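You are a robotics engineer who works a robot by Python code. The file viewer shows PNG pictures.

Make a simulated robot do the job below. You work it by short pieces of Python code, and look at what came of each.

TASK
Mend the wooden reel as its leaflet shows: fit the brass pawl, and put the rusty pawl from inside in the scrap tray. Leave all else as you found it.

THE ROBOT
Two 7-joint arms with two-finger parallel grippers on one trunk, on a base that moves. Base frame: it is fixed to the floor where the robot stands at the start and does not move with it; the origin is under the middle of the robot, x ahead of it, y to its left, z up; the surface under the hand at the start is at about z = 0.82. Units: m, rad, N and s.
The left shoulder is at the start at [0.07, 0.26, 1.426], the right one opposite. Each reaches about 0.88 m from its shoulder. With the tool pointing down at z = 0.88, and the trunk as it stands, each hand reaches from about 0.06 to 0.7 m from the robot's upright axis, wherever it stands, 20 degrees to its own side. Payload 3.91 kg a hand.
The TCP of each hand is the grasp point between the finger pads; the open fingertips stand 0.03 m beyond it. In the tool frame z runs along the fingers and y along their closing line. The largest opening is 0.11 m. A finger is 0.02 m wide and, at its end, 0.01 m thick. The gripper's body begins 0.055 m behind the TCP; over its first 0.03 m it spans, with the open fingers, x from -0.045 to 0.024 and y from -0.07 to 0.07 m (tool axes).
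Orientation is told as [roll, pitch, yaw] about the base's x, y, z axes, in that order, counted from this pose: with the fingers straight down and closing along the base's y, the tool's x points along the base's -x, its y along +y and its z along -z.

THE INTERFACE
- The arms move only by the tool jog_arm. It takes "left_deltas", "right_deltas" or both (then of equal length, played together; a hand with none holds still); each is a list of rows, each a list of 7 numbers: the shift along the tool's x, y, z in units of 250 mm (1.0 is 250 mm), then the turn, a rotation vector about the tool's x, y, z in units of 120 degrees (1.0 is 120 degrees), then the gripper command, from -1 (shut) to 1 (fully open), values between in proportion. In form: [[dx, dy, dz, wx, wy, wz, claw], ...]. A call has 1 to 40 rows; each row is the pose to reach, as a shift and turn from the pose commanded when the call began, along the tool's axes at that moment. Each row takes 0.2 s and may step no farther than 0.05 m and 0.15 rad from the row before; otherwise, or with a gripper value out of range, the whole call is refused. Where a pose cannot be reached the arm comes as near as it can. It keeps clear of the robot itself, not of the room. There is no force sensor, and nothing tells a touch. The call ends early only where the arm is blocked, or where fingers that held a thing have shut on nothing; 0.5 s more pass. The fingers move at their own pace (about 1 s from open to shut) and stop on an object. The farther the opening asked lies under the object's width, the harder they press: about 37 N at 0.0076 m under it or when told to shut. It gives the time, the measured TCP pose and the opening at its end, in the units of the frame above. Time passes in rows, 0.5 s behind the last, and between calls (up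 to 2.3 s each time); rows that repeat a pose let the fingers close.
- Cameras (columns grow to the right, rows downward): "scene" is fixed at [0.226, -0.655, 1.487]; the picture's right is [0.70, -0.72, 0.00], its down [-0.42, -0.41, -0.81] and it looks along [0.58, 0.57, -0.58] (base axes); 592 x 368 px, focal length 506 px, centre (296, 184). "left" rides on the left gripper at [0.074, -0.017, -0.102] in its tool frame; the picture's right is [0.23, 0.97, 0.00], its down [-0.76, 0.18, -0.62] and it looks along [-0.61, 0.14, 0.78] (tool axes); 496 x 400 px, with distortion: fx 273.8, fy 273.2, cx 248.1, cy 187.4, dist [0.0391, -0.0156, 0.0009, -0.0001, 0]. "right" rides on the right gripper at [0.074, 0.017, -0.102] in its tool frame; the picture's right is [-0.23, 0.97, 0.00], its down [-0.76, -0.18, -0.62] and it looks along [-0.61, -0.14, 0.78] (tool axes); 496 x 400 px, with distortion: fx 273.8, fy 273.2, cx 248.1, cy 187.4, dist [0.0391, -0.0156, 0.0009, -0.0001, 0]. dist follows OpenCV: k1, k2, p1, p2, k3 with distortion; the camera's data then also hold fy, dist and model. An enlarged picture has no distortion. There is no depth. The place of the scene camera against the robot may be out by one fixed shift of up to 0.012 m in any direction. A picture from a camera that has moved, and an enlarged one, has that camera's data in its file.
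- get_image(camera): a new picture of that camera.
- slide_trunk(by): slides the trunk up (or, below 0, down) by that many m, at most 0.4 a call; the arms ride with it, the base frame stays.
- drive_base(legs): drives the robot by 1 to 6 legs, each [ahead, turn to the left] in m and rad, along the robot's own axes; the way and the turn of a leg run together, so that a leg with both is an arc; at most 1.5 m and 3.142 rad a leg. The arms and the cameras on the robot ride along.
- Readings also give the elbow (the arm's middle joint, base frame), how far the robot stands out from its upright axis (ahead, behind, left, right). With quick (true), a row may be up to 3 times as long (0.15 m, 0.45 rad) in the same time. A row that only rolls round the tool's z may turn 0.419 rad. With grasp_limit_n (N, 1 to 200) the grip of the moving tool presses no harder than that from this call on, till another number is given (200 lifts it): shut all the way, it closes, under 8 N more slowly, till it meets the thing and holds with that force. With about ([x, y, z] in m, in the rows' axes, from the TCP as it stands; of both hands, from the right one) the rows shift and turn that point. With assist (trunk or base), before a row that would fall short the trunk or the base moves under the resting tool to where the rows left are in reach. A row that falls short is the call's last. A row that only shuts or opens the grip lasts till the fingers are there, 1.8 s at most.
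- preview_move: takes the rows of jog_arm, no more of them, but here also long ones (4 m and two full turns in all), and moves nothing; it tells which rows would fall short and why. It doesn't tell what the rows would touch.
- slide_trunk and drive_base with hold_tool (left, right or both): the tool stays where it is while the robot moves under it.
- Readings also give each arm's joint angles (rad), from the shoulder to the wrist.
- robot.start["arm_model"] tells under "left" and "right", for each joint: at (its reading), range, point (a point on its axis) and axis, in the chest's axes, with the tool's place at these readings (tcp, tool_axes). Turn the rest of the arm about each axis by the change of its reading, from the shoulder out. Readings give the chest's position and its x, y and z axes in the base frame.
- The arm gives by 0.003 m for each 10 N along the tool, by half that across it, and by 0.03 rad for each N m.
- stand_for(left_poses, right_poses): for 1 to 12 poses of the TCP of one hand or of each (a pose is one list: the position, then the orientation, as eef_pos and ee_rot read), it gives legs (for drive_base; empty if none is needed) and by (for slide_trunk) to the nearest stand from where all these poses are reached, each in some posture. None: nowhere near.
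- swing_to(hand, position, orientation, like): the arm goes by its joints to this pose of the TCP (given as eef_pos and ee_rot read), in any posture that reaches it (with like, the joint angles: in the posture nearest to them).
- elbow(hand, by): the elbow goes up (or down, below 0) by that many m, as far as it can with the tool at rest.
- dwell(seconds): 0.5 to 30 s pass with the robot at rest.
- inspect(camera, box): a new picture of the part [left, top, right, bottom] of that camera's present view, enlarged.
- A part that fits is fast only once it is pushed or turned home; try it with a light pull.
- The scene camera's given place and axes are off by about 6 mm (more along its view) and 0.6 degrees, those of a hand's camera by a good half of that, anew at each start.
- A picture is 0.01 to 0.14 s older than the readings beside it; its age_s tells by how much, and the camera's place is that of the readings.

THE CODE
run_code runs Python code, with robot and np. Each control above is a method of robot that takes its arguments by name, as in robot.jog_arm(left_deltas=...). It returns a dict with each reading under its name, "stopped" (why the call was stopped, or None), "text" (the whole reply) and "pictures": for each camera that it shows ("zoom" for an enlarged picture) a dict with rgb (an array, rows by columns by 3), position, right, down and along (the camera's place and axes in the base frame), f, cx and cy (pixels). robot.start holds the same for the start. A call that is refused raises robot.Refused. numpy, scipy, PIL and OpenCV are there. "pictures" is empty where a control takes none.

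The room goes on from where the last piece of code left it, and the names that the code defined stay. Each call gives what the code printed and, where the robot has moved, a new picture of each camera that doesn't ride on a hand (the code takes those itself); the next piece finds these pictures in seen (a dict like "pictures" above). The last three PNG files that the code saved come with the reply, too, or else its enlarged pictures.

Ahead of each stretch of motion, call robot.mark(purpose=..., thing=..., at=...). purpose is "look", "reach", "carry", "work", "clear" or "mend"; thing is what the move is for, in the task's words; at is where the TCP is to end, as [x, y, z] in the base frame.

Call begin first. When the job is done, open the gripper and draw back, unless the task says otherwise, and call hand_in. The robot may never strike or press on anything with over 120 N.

Request:
begin()

```text
The code runs in /workdir/runs/start0.
time: 0.0
left_eef_pos: [0.5994, 0.2054, 0.977]
left_ee_rot: [0.0, 0.002, -0.001]
left_width: 0.1101
left_joint angles: [0.548, -0.061, -0.056, 1.272, -0.093, -1.824, 0.169]
left_elbow: [0.2925, 0.234, 1.1205]
right_eef_pos: [0.5432, -0.2631, 1.0236]
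right_ee_rot: [0.001, -0.001, 0.002]
right_width: 0.1099
right_joint angles: [1.408, 0.553, -1.784, 1.496, -1.264, -0.115, 2.512]
right_elbow: [0.401, -0.4347, 1.3655]
trunk travel left (down, up): [-0.936, 0.004]
robot x, y, heading: [-0.0009, 0.0054, 0.002]
stands out: [0.644, 0.284, 0.323, 0.51]
chest position: [0.0009, 0.0003, 1.4252]
chest axes: [[1.0, 0.0, -0.0002], [0.0, 1.0, 0.0001], [0.0002, -0.0001, 1.0]]
at 0 s; pictures: scene
```

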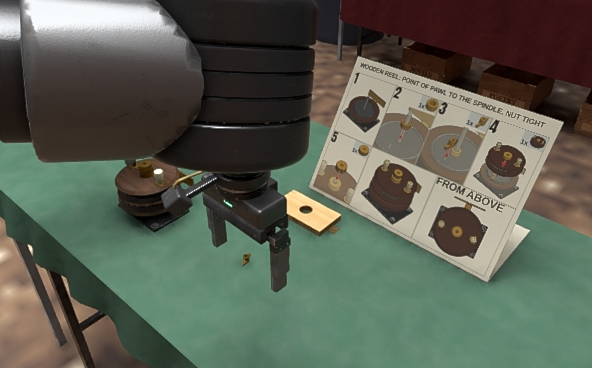

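```python
from PIL import Image
import cv2
def save(p,name,scale=1):
    im=Image.fromarray(p['rgb'] if isinstance(p,dict) else p)
    if scale!=1: im=im.resize((int(im.width*scale),int(im.height*scale)),Image.LANCZOS)
    im.save(name)
r=robot.inspect(camera='scene',box=[300,45,570,290])
p=r['pictures']['zoom']; print({k:(v if k!='rgb' else v.shape) for k,v in p.items()})
save(p,'leaf.png')
L=robot.get_image(camera='left'); R=robot.get_image(camera='right')
save(L['pictures']['left'],'L.png',2); save(R['pictures']['right'],'R.png',2)
print(robot.start.keys()); print(L['text'])
```

```text
{'position': array([ 0.226, -0.655,  1.487]), 'right': array([ 0.6986, -0.7155,  0.    ]), 'down': array([-0.4182, -0.4083, -0.8114]), 'along': array([ 0.5805,  0.5669, -0.5845]), 'f': 759.3, 'cx': 147.4, 'cy': 208.8, 'age_s': 0.132, 'rgb': (368, 592, 3)}
dict_keys(['stopped', 'text', 'time', 'left_eef_pos', 'left_ee_rot', 'left_width', 'left_joint angles', 'left_elbow', 'right_eef_pos', 'right_ee_rot', 'right_width', 'right_joint angles', 'right_elbow', 'trunk travel left (down, up)', 'robot x, y, heading', 'stands out', 'chest position', 'chest axes', 'pictures', 'arm_model'])
taken
at 0 s; pictures: leaf.png, L.png, R.png
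```

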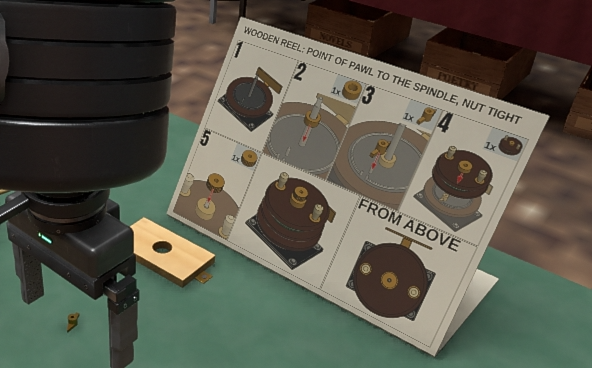

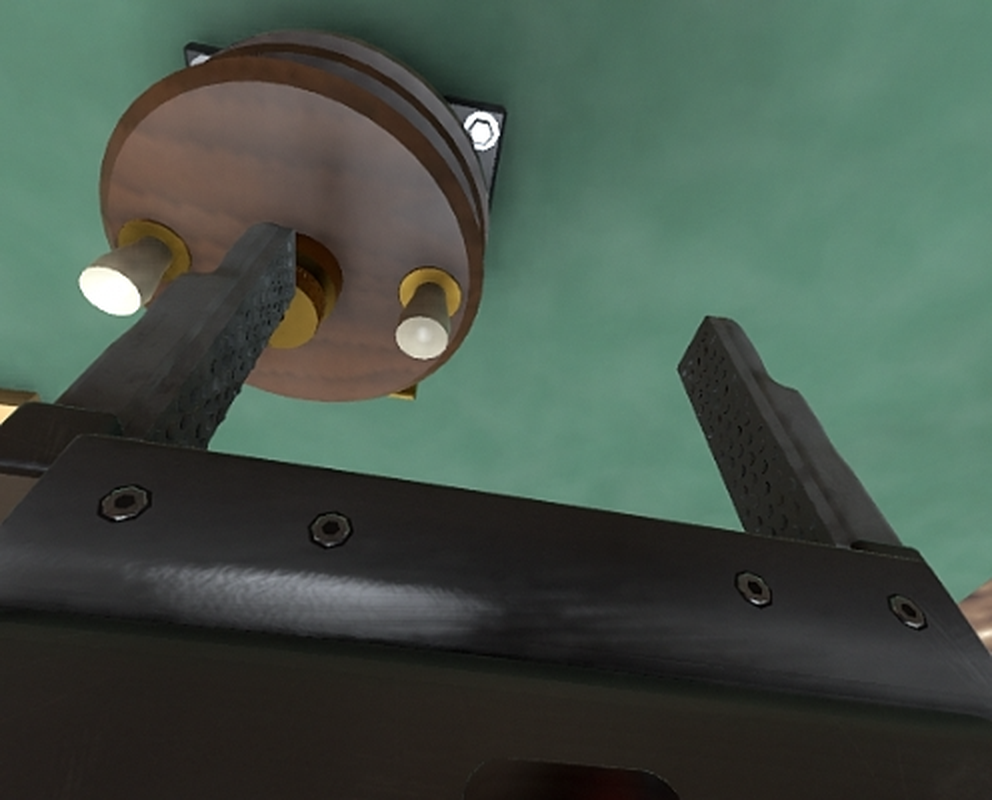

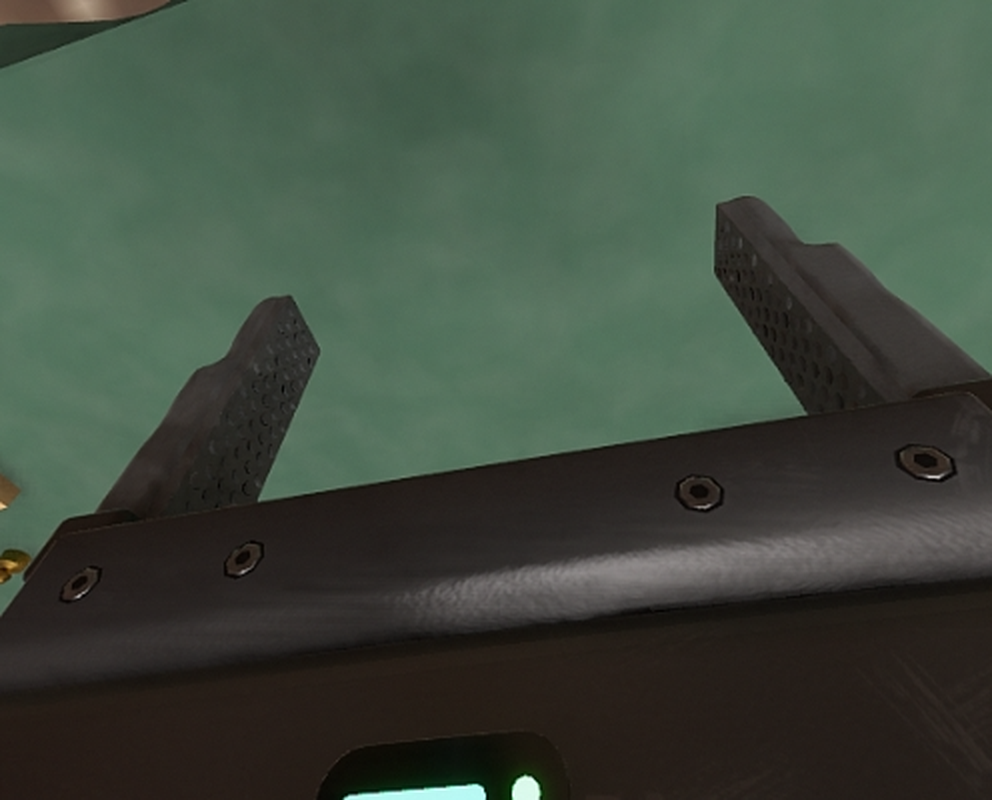

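```python
def zoom(cam,box,name=None,scale=2):
    r=robot.inspect(camera=cam,box=box); p=r['pictures']['zoom']
    if name: save(p,name,scale)
    return p
zoom('scene',[335,68,435,140],'a.png')
zoom('scene',[370,85,470,170],'b.png')
zoom('scene',[410,98,500,182],'c.png')
```

```text
at 0 s; pictures: a.png, b.png, c.png
```

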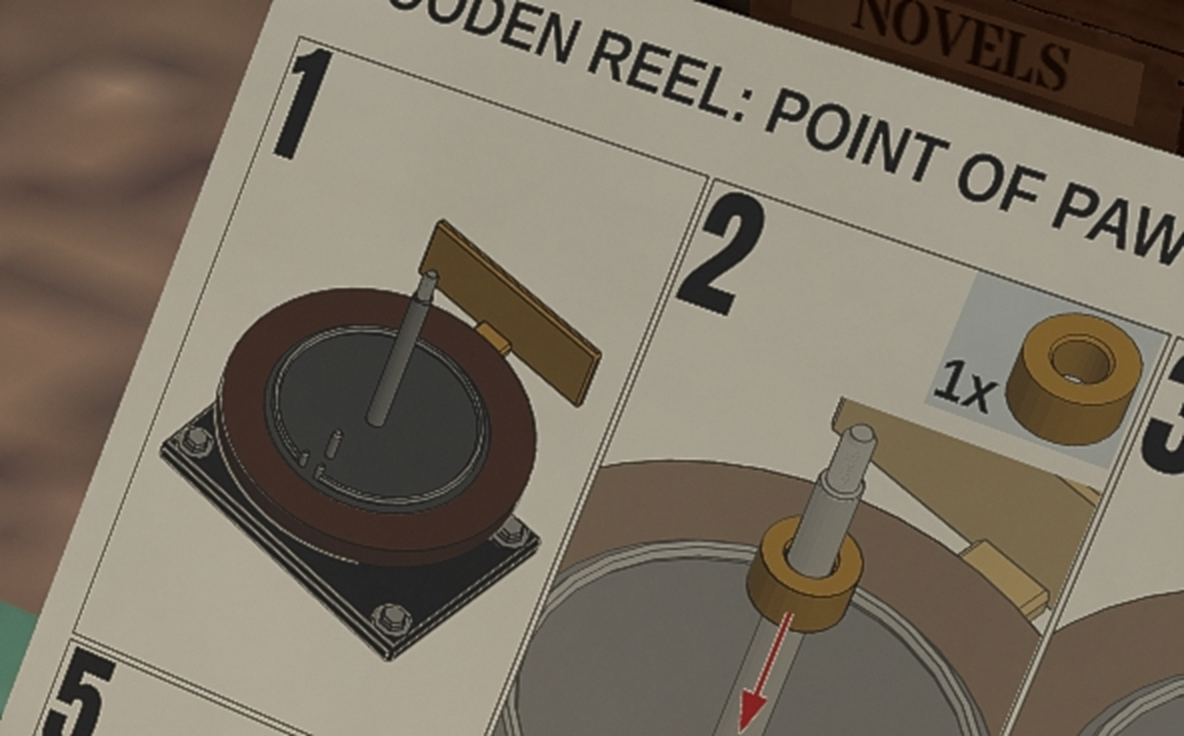

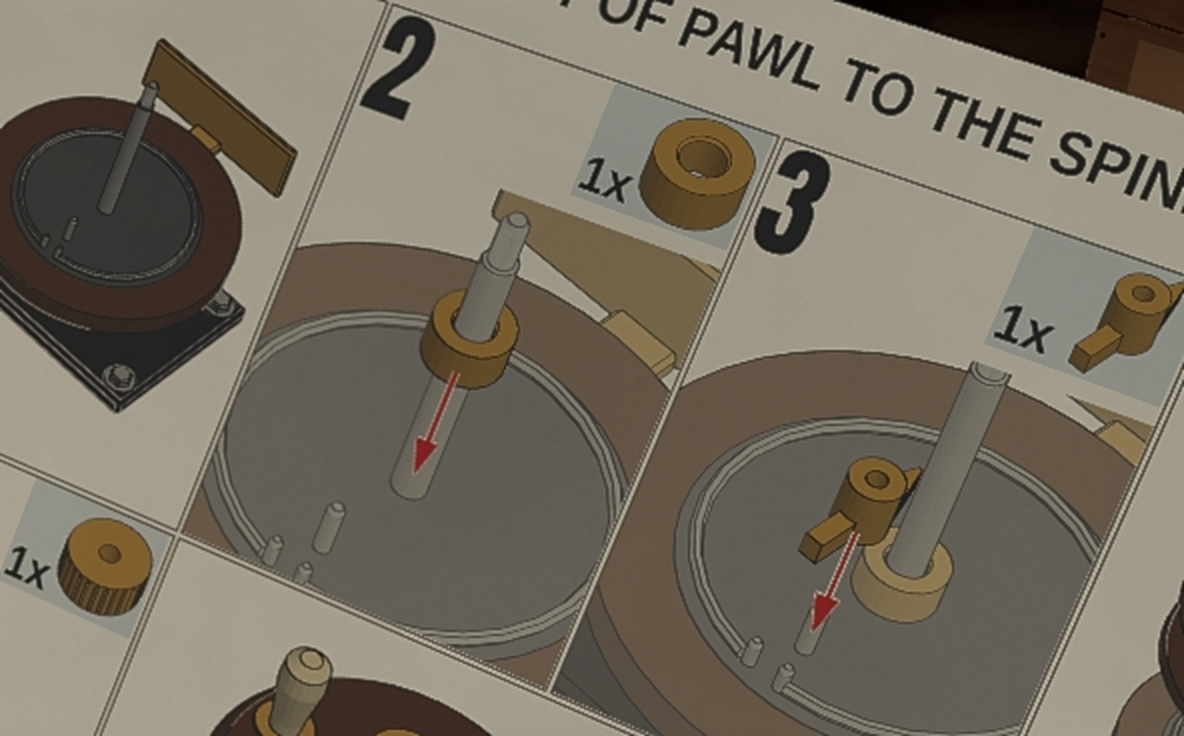

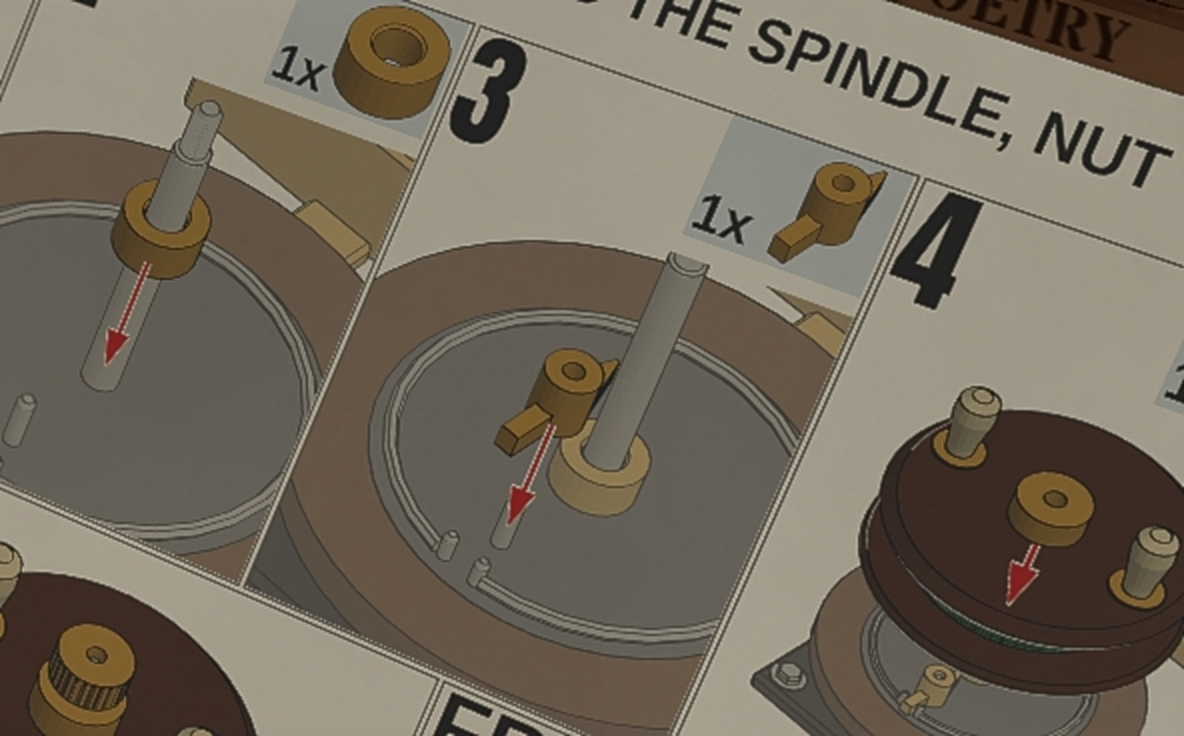

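```python
zoom('scene',[460,115,560,205],'a.png')
zoom('scene',[310,128,430,235],'b.png')
zoom('scene',[410,175,520,280],'c.png')
```

```text
at 0 s; pictures: a.png, b.png, c.png
```

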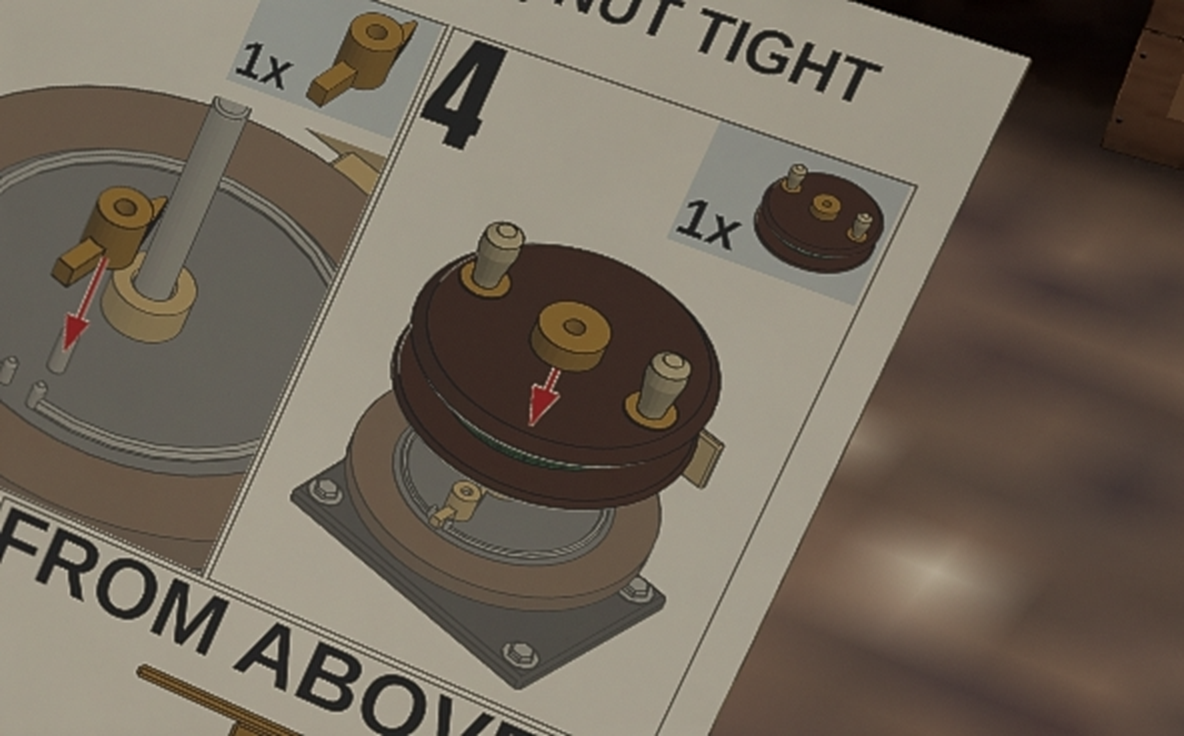

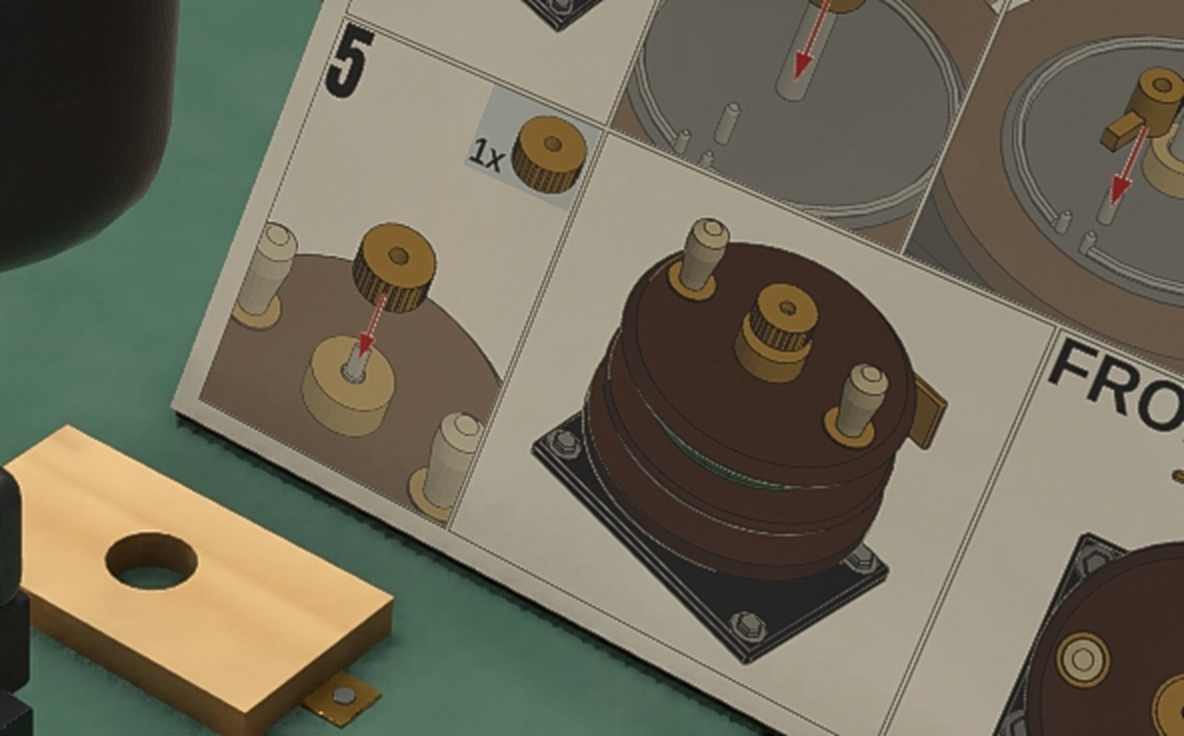

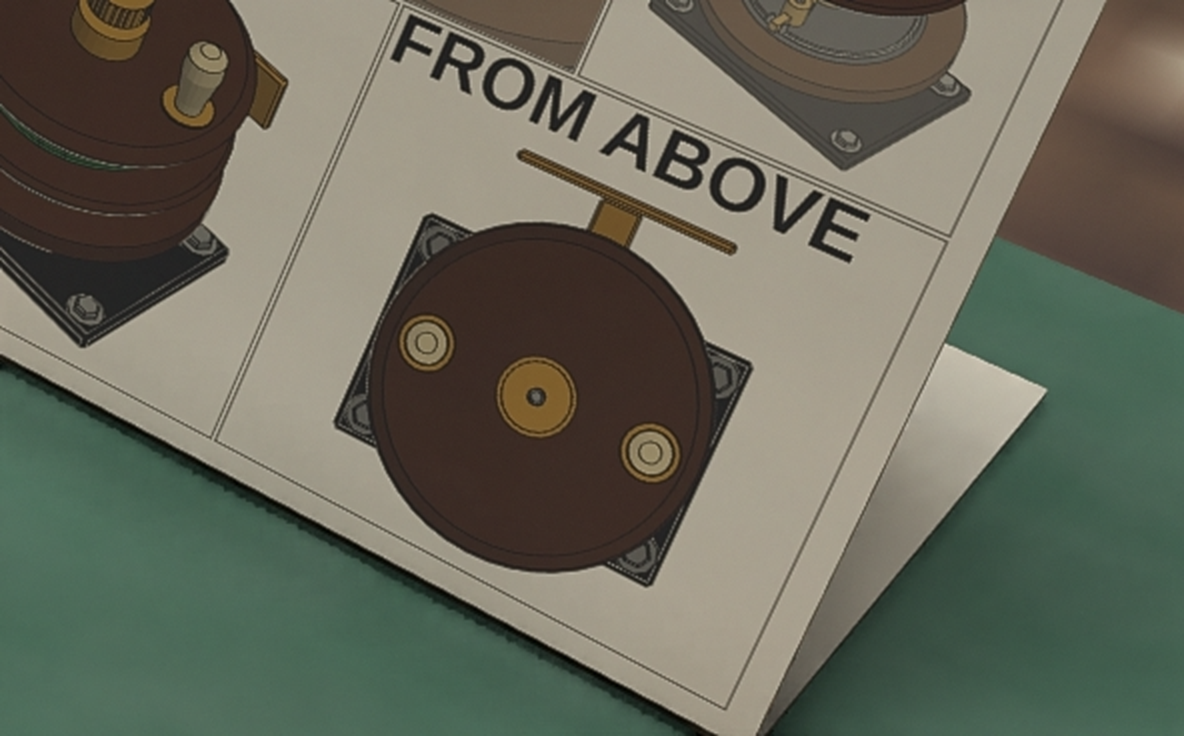

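```python
zoom('scene',[105,150,225,235],'a.png')
zoom('scene',[270,180,360,245],'b.png')
zoom('scene',[220,240,275,278],'c.png')
```

```text
at 0 s; pictures: a.png, b.png, c.png
```

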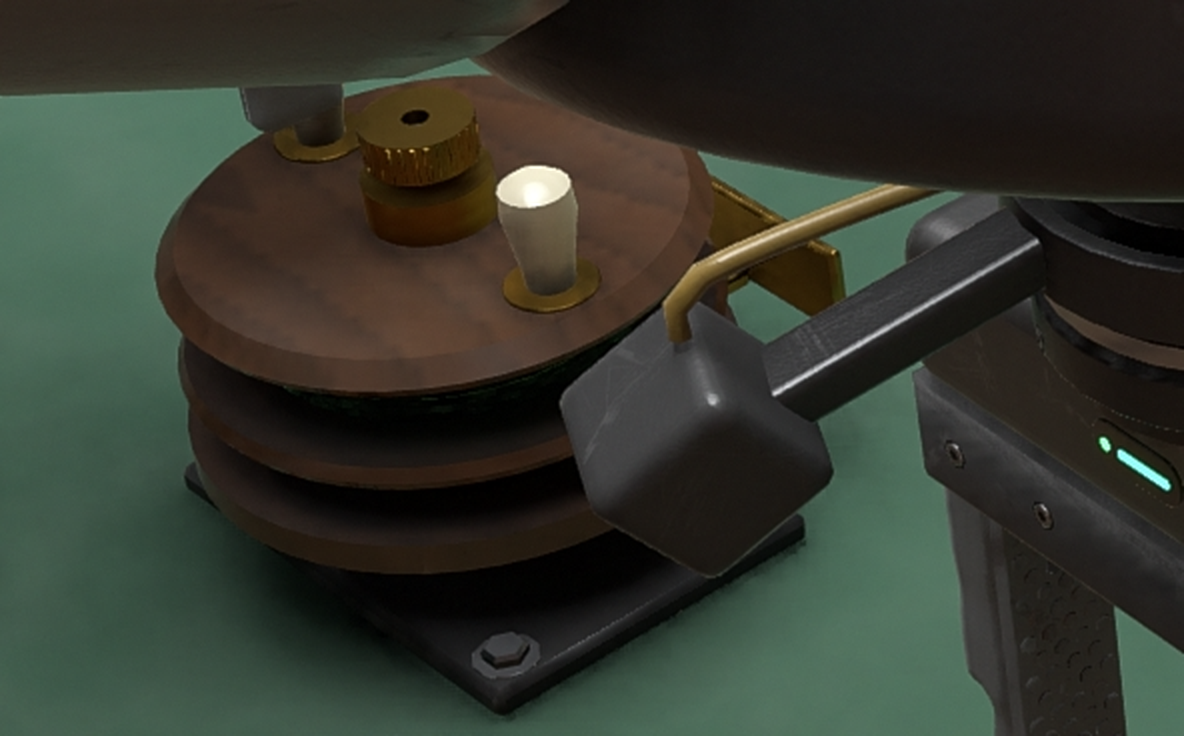

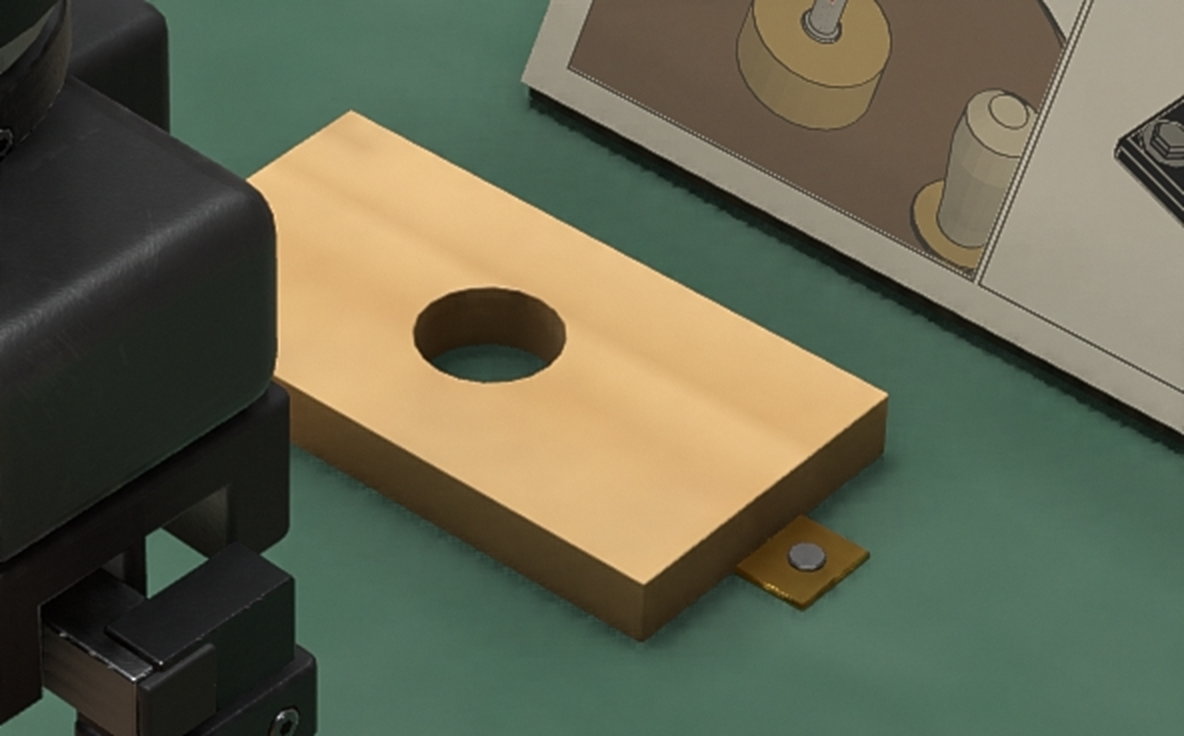

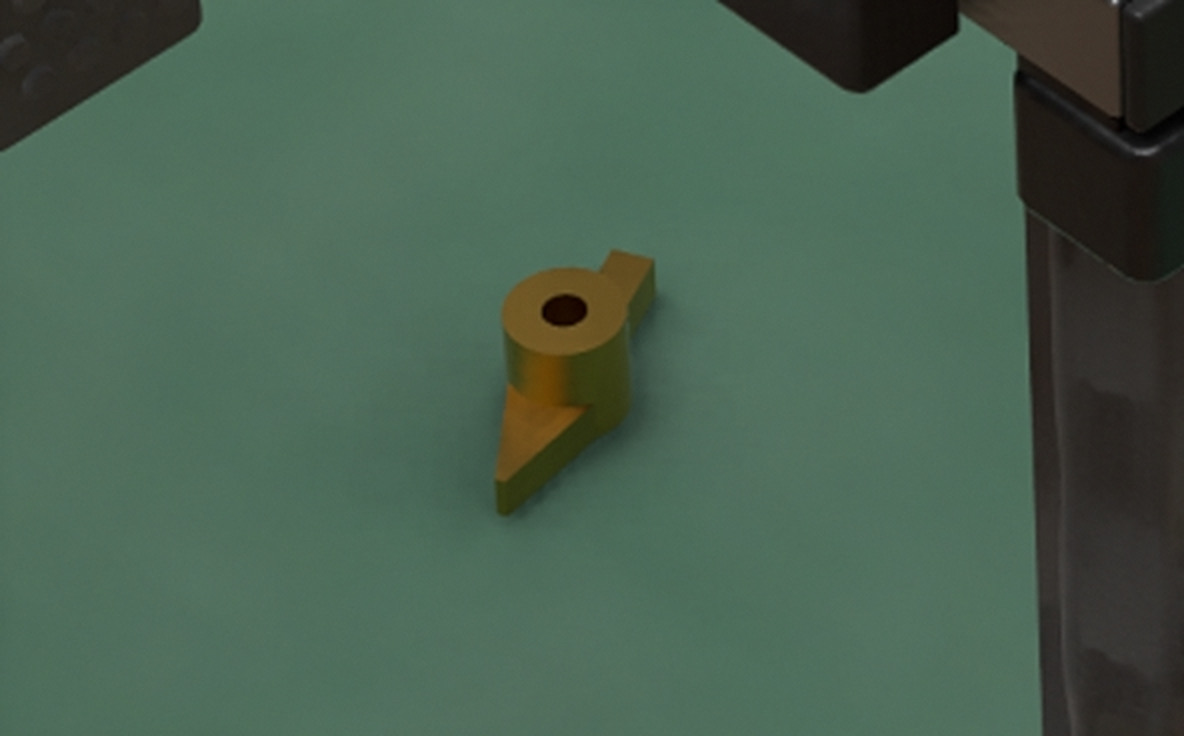

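```python
from scipy.spatial.transform import Rotation as Rot
np.set_printoptions(precision=4,suppress=True)
def ray(p,u,v):
    if p.get('dist') is not None and np.any(p['dist']):
        K=np.array([[p['f'],0,p['cx']],[0,p.get('fy',p['f']),p['cy']],[0,0,1]])
        x,y=cv2.undistortPoints(np.array([[[u,v]]],float),K,np.array(p['dist'],float))[0,0]
    else:
        x,y=(u-p['cx'])/p['f'],(v-p['cy'])/p.get('fy',p['f'])
    d=np.array(p['along'])+x*np.array(p['right'])+y*np.array(p['down'])
    return np.array(p['position']),d/np.linalg.norm(d)
def onz(p,u,v,z):
    o,d=ray(p,u,v); return o+d*(z-o[2])/d[2]
def proj(p,X):
    q=np.array(X,float)-p['position']; 
    x,y=q@p['right']/(q@p['along']),q@p['down']/(q@p['along'])
    if p.get('dist') is not None and np.any(p['dist']):
        k1,k2,p1,p2,k3=p['dist']; r2=x*x+y*y; s=1+k1*r2+k2*r2**2+k3*r2**3
        x,y=x*s+2*p1*x*y+p2*(r2+2*x*x),y*s+p1*(r2+2*y*y)+2*p2*x*y
    return np.array([p['cx']+p['f']*x,p['cy']+p.get('fy',p['f'])*y]).T
def tri(rays):
    A=np.zeros((3,3));b=np.zeros(3)
    for o,d in rays:
        M=np.eye(3)-np.outer(d,d);A+=M;b+=M@o
    X=np.linalg.solve(A,b)
    return X,[np.linalg.norm(np.cross(X-o,d)) for o,d in rays]
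S0=robot.get_image(camera='scene')['pictures']['scene']
L0=L['pictures']['left'];R0=R['pictures']['right']
print({k:v for k,v in L0.items() if k!='rgb'})
zr=zoom('scene',[105,150,225,235]); zb=zoom('scene',[270,180,360,245]); zp=zoom('scene',[220,240,275,278])
print('pawl tip',onz(zp,503/2,515/2,.82),'tail',onz(zp,654/2,293/2,.82), 'top',onz(zp,565/2,310/2,.835), zp['f'])
print('block',onz(zb,642/2,640/2,.82),onz(zb,886/2,455/2,.82),onz(zb,490/2,335/2,.835),onz(zb,645/2,583/2,.835),onz(zb,351/2,110/2,.835))
print('base',onz(zr,503/2,714/2,.82),onz(zr,804/2,540/2,.82),onz(zr,186/2,485/2,.82))
print('knob near',tri([ray(zr,534/2,186/2),ray(L0,110/2,290/2)]))
print('knob near base',tri([ray(zr,551/2,282/2),ray(L0,154/2,250/2)]))
print('knob far base',tri([ray(zr,318/2,138/2),ray(L0,430/2,292/2)]))
zl=zoom('left',[30,0,280,215],'a.png')
save(S0,'b.png',2)
print(robot.start['arm_model'])
```

```text
{'position': array([0.525 , 0.1874, 1.0794]), 'right': array([-0.2271,  0.9738,  0.0012]), 'down': array([0.7616, 0.1768, 0.6235]), 'along': array([ 0.6069,  0.1425, -0.7819]), 'f': 273.8, 'cx': 248.1, 'cy': 187.4, 'fy': 273.2, 'dist': array([ 0.0391, -0.0156,  0.0009, -0.0001,  0.    ]), 'model': 'radial', 'age_s': 0.108}
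pawl tip [ 0.6342 -0.1198  0.82  ] tail [ 0.6643 -0.1074  0.82  ] top [ 0.6469 -0.1154  0.835 ] 4895.7
block [ 0.7939 -0.165   0.82  ] [ 0.862 -0.163  0.82 ] [ 0.8233 -0.1004  0.835 ] [ 0.7924 -0.1665  0.835 ] [ 0.8549 -0.034   0.835 ]
base [0.5736 0.0779 0.82  ] [0.6599 0.0805 0.82  ] [0.5665 0.2069 0.82  ]
knob near (array([0.622 , 0.0995, 0.9386]), [np.float64(0.0055345175119707445), np.float64(0.005534517511970621)])
knob near base (array([0.6221, 0.0992, 0.9124]), [np.float64(0.0058881342211056075), np.float64(0.005888134221105818)])
knob far base (array([0.6161, 0.1873, 0.9135]), [np.float64(0.006171810627941541), np.float64(0.006171810627941658)])
{'left': {'at': [0.54751, -0.06126, -0.05603, 1.27269, -0.09233, -1.82387, 0.16895], 'range': [[-1.15192, 2.96706], [-0.40143, 2.56563], [-2.56563, 2.56563], [0.03491, 2.51327], [-1.46608, 1.46608], [-2.00713, 2.00713], [-3.00197, 3.00197]], 'point': [[0.0697, 0.1879, 0.0001], [0.0697, 0.2603, 0.0001], [0.1287, 0.2533, -0.0967], [0.2928, 0.2354, -0.3062], [0.5246, 0.2175, -0.2783], [0.5985, 0.2049, -0.2588], [0.5986, 0.2049, -0.3138]], 'axis': [[0.0, -1.0, 0.0001], [0.8537, 0.0, 0.5208], [-0.5198, 0.0612, 0.8521], [-0.0795, -0.9966, 0.0231], [-0.247, 0.0421, 0.9681], [-0.1682, -0.9858, 0.0], [-0.0003, 0.0, 1.0]], 'slides': [False, False, False, False, False, False, False], 'tcp': [0.5986, 0.2049, -0.4488], 'tool_axes': [[-1.0, 0.0, -0.0003], [0.0, 1.0, 0.0], [0.0003, 0.0, -1.0]]}, 'right': {'at': [1.40866, 0.55275, -1.78285, 1.4961, -1.26414, -0.11554, 2.51118], 'range': [[-1.15192, 2.96706], [-0.40143, 2.56563], [-2.56563, 2.56563], [0.03491, 2.51327], [-1.46608, 1.46608], [-2.00713, 2.00713], [-3.00197, 3.00197]], 'point': [[0.0697, -0.1877, 0.0001], [0.0697, -0.26, 0.0001], [0.1651, -0.3196, -0.0155], [0.4022, -0.4329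, -0.0608], [0.551, -0.2676, -0.134], [0.5438, -0.2624, -0.211], [0.5438, -0.2624, -0.266]], 'axis': [[0.0, -1.0, 0.0001], [-0.1612, -0.0001, -0.9869], [0.8399, -0.5251, -0.1372], [0.2667, 0.1793, 0.947], [0.8023, -0.5856, -0.1151], [0.5896, 0.8077, -0.0001], [0.0001, -0.0002, -1.0]], 'slides': [False, False, False, False, False, False, False], 'tcp': [0.5438, -0.2624, -0.401], 'tool_axes': [[-1.0, 0.0001, -0.0001], [0.0001, 1.0, -0.0002], [0.0001, -0.0002, -1.0]]}}
at 0 s; pictures: a.png, b.png
```

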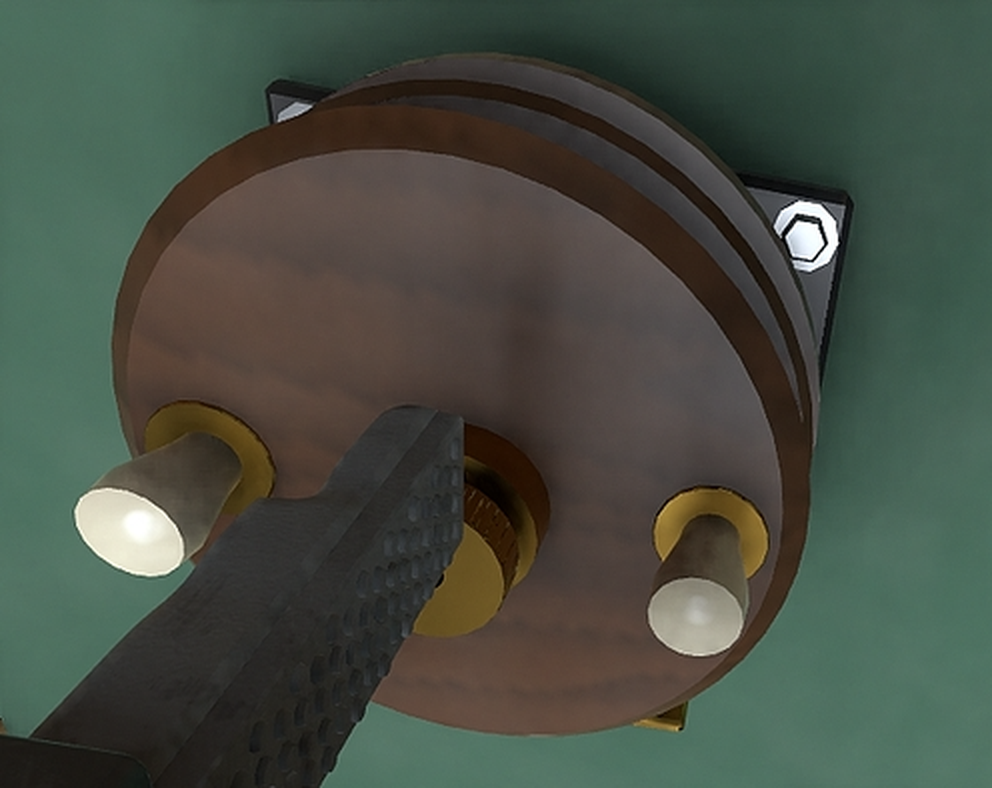

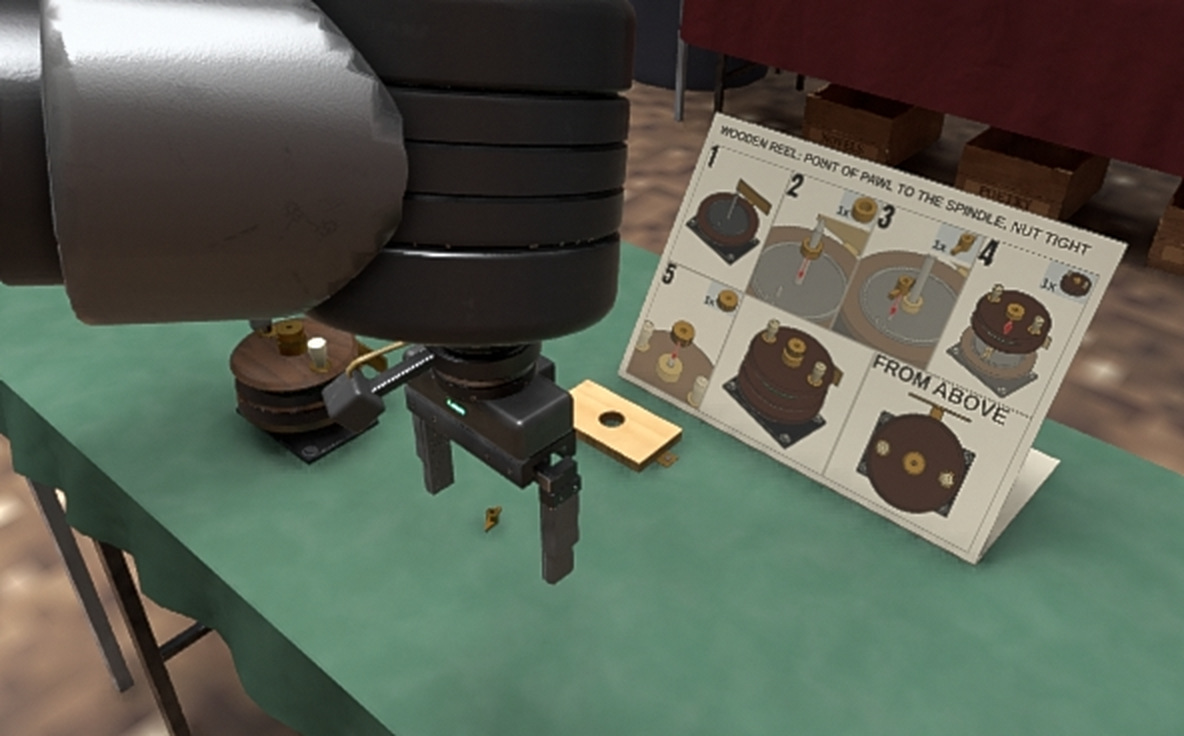

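```python
print(onz(L0,18,200,.835), onz(L0,0,196,.835))
for uv in [(0,185),(195,362),(60,245),(0,143),(315,122),(590,235)]: print(uv,onz(S0,*uv,.82))
for uv in [(0,34),(95,0)]: print('R',uv,onz(R0,*uv,.82))
print('pawl R',onz(R0,7,280,.83))
for uv in [(120,225),(250,245),(370,265),(480,300),(495,295)]: print('L',uv,onz(L0,*uv,.82))
zoom('left',[0,160,90,260],'a.png'); zoom('right',[0,220,90,310],'b.png'); zoom('scene',[0,110,200,235],'c.png')
```

```text
[ 0.793  -0.0237  0.835 ] [ 0.7909 -0.0416  0.835 ]
(0, 185) [0.4201 0.466  0.82  ]
(195, 362) [ 0.4511 -0.2211  0.82  ]
(60, 245) [0.4253 0.1774 0.82  ]
(0, 143) [0.4901 0.6553 0.82  ]
(315, 122) [1.131  0.1566 0.82  ]
(590, 235) [ 1.1715 -0.5453  0.82  ]
R (0, 34) [ 0.4666 -0.4924  0.82  ]
R (95, 0) [ 0.4624 -0.3872  0.82  ]
pawl R [ 0.8115 -0.7807  0.83  ]
L (120, 225) [0.8285 0.0814 0.82  ]
L (250, 245) [0.8302 0.2617 0.82  ]
L (370, 265) [0.8335 0.4534 0.82  ]
L (480, 300) [0.8799 0.6867 0.82  ]
L (495, 295) [0.86   0.6994 0.82  ]
at 0 s; pictures: a.png, b.png, c.png
```

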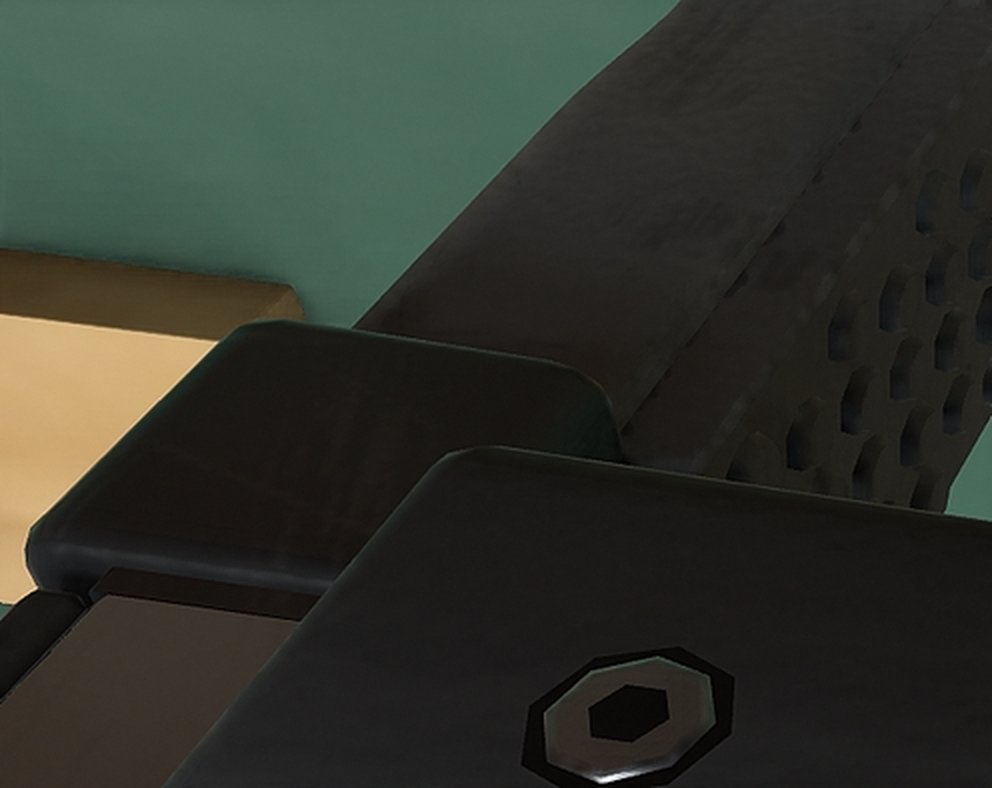

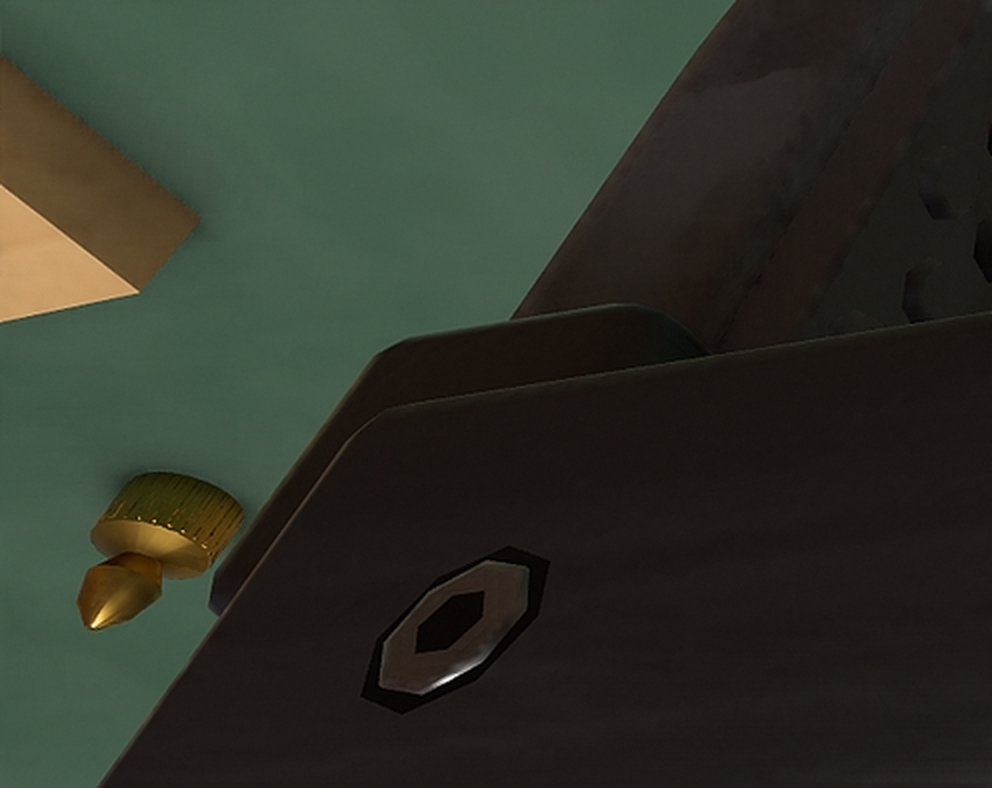

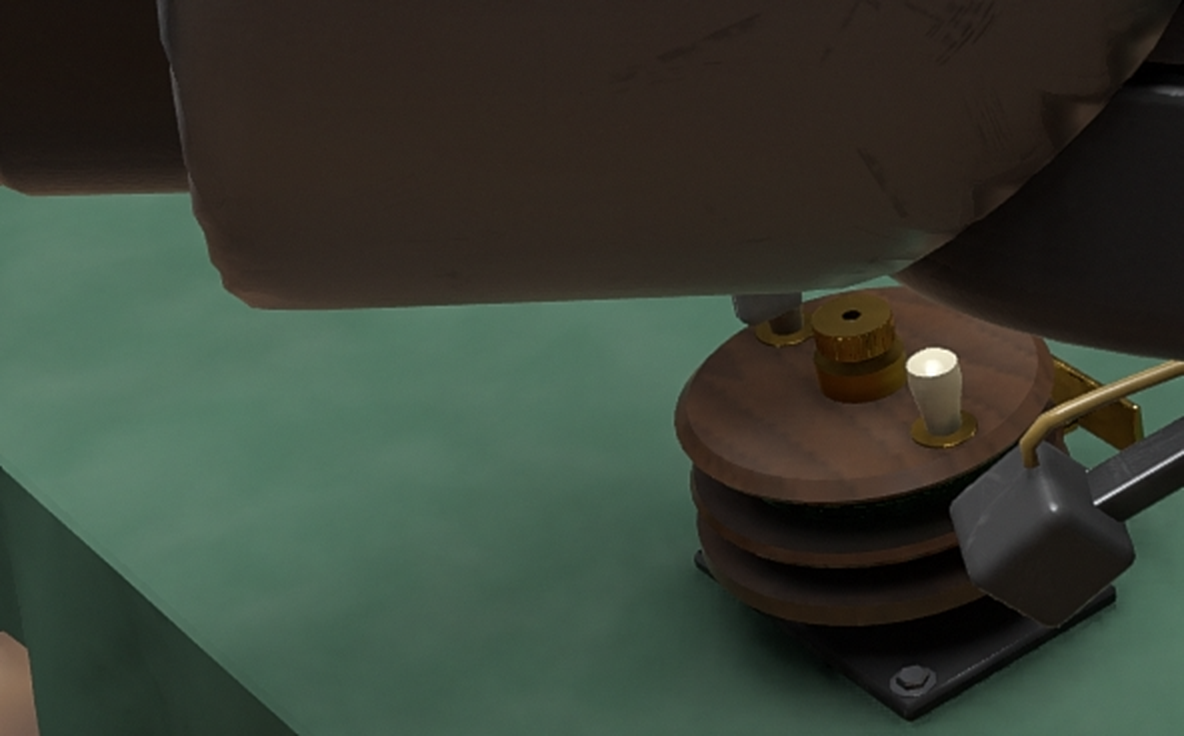

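```python
R0T=np.diag([-1.,1,-1])
def Rof(rpy): return Rot.from_euler('xyz',rpy).as_matrix()@R0T
AM=robot.start['arm_model']
def fk(hand,q,chest=np.array([0,0,1.425])):
    m=AM[hand]; T=np.eye(4); pts=[]
    for i in range(7):
        p=np.array(m['point'][i]);a=np.array(m['axis'][i]);a/=np.linalg.norm(a)
        pts.append((T@np.r_[p,1])[:3]+chest)
        Rm=Rot.from_rotvec(a*(q[i]-m['at'][i])).as_matrix(); Ti=np.eye(4);Ti[:3,:3]=Rm;Ti[:3,3]=p-Rm@p
        T=T@Ti
    return (T@np.r_[m['tcp'],1])[:3]+chest, T[:3,:3]@np.array(m['tool_axes']).T, np.array(pts)
from scipy.optimize import least_squares
def ik(hand,pos,rpy,like,chest=np.array([0,0,1.425])):
    rg=np.array(AM[hand]['range'])
    def f(q):
        p,Rm,_=fk(hand,q,chest)
        return np.r_[(p-pos)*100,Rot.from_matrix(Rm.T@Rof(rpy)).as_rotvec()*30,(q-like)*0.1]
    s=least_squares(f,np.clip(like,rg[:,0]+1e-3,rg[:,1]-1e-3),bounds=(rg[:,0],rg[:,1]))
    return s.x,np.linalg.norm(s.fun[:6])
for pos in [(0.45,-0.33,0.90),(0.5,-0.3,0.89),(0.40,-0.35,0.9)]:
    q,e=ik('right',np.array(pos),[0,0,0],np.array([0.2,0.05,0,1.4,0,-1.6,0]))
    p,Rm,pts=fk('right',q); print(pos,q,e); print(pts[3:],proj(S0,pts[3:]))
print(proj(S0,fk('right',AM['right']['at'])[2][3:]))
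for name,pose in [('pawl',[0.647,-0.115,0.853,0,0,0.39-3.14]),('pawl',[0.647,-0.115,0.853,0,0,0.39]),('rest',[0.823,-0.1,0.90,0,0,0]),('tray?',[0.87,0.2,0.88,0,0,0]),('nut',[0.62,0.143,0.95,0,0,0])]:
    print(name,robot.stand_for(left_poses=[pose])['text'],'|',robot.stand_for(right_poses=[pose])['text'])
```

```text
(0.45, -0.33, 0.9) [ 0.123   0.019   0.1892  1.6638 -0.0205 -1.7884 -0.1701] 0.0002741225016766285
[[ 0.1463 -0.2731  1.0535]
 [ 0.3754 -0.3172  1.0733]
 [ 0.45   -0.33    1.09  ]
 [ 0.45   -0.33    1.035 ]] [[-96.4792 457.4289]
 [162.5359 315.5139]
 [225.6459 272.6037]
 [229.5667 306.6767]]
(0.5, -0.3, 0.89) [ 0.2427  0.0208  0.0968  1.474  -0.0208 -1.7179 -0.0784] 0.00012141676108344272
[[ 0.1906 -0.2709  1.0654]
 [ 0.4236 -0.294   1.0687]
 [ 0.5    -0.3     1.08  ]
 [ 0.5    -0.3     1.025 ]] [[-45.334  412.0201]
 [188.1889 282.1119]
 [243.1254 243.7566]
 [245.8319 276.496 ]]
(0.4, -0.35, 0.9) [ 0.0088 -0.0002  0.271   1.8008 -0.0105 -1.8095 -0.2607] 0.00041029732827967434
[[ 0.1029 -0.2683  1.047 ]
 [ 0.3272 -0.3306  1.0717]
 [ 0.4    -0.35    1.09  ]
 [ 0.4    -0.35    1.035 ]] [[-156.7451  496.8312]
 [ 127.9391  352.9193]
 [ 199.4322  308.7205]
 [ 205.2131  343.1924]]
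[[235.6384  74.9182]
 [247.5233  53.4235]
 [243.4618 120.0423]
 [246.2826 161.1521]]
pawl legs: [[0.0, -0.464], [0.1677, 0.0], [0.0, 0.464]]
by: -0.2 | legs: [[0.075, 0.0]]
by: -0.2
pawl legs: [[0.0, -0.464], [0.1677, 0.0], [0.0, 0.464]]
by: -0.2 | legs: [[0.075, 0.0]]
by: -0.2
rest legs: [[0.0, -0.38], [0.4039, 0.0], [0.0, 0.38]]
by: 0.0 | legs: [[0.0, 0.321], [0.2372, 0.0], [0.0, -0.321]]
by: -0.2
tray? legs: [[0.0, -0.197], [0.3824, 0.0], [0.0, 0.197]]
by: 0.0 | legs: [[0.0, 0.541], [0.4373, 0.0], [0.0, -0.541]]
by: -0.1
nut legs: [[0.075, 0.0]]
by: -0.1 | legs: [[0.0, 0.785], [0.2121, 0.0], [0.0, -0.785]]
by: 0.0
at 0 s; pictures: scene
```

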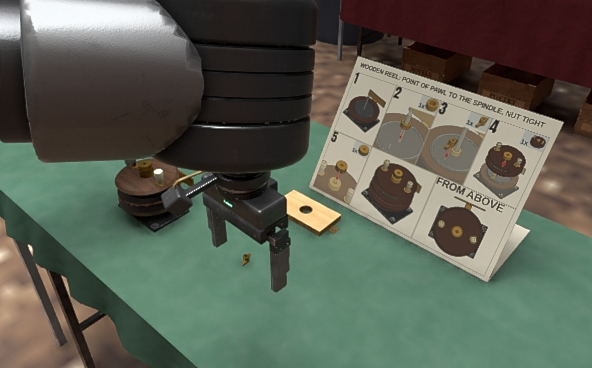

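```python
pos=np.array([0.42,-0.33,0.93])
q,e=ik('right',pos,[0,0,0],np.array([0.1,0.08,0,1.7,0,-1.7,0])); print(q,e)
robot.mark(purpose='look',thing='scrap tray',at=pos.tolist())
r=robot.swing_to(hand='right',position=pos.tolist(),orientation=[0,0,0],like=q.tolist()); print(r['text'])
last=r
print('leg',onz(S0,63,345,0))
```

```text
[ 0.0593  0.0172  0.1877  1.8381  0.0183 -1.8999 -0.2056] 0.0002662200588867207
Traceback (most recent call last):
  File "code8", line 5, in <module>
    r=robot.swing_to(hand='right',position=pos.tolist(),orientation=[0,0,0],like=q.tolist()); print(r['text'])
Refused: it found no way there; nothing moved
at 0 s; pictures: scene
```

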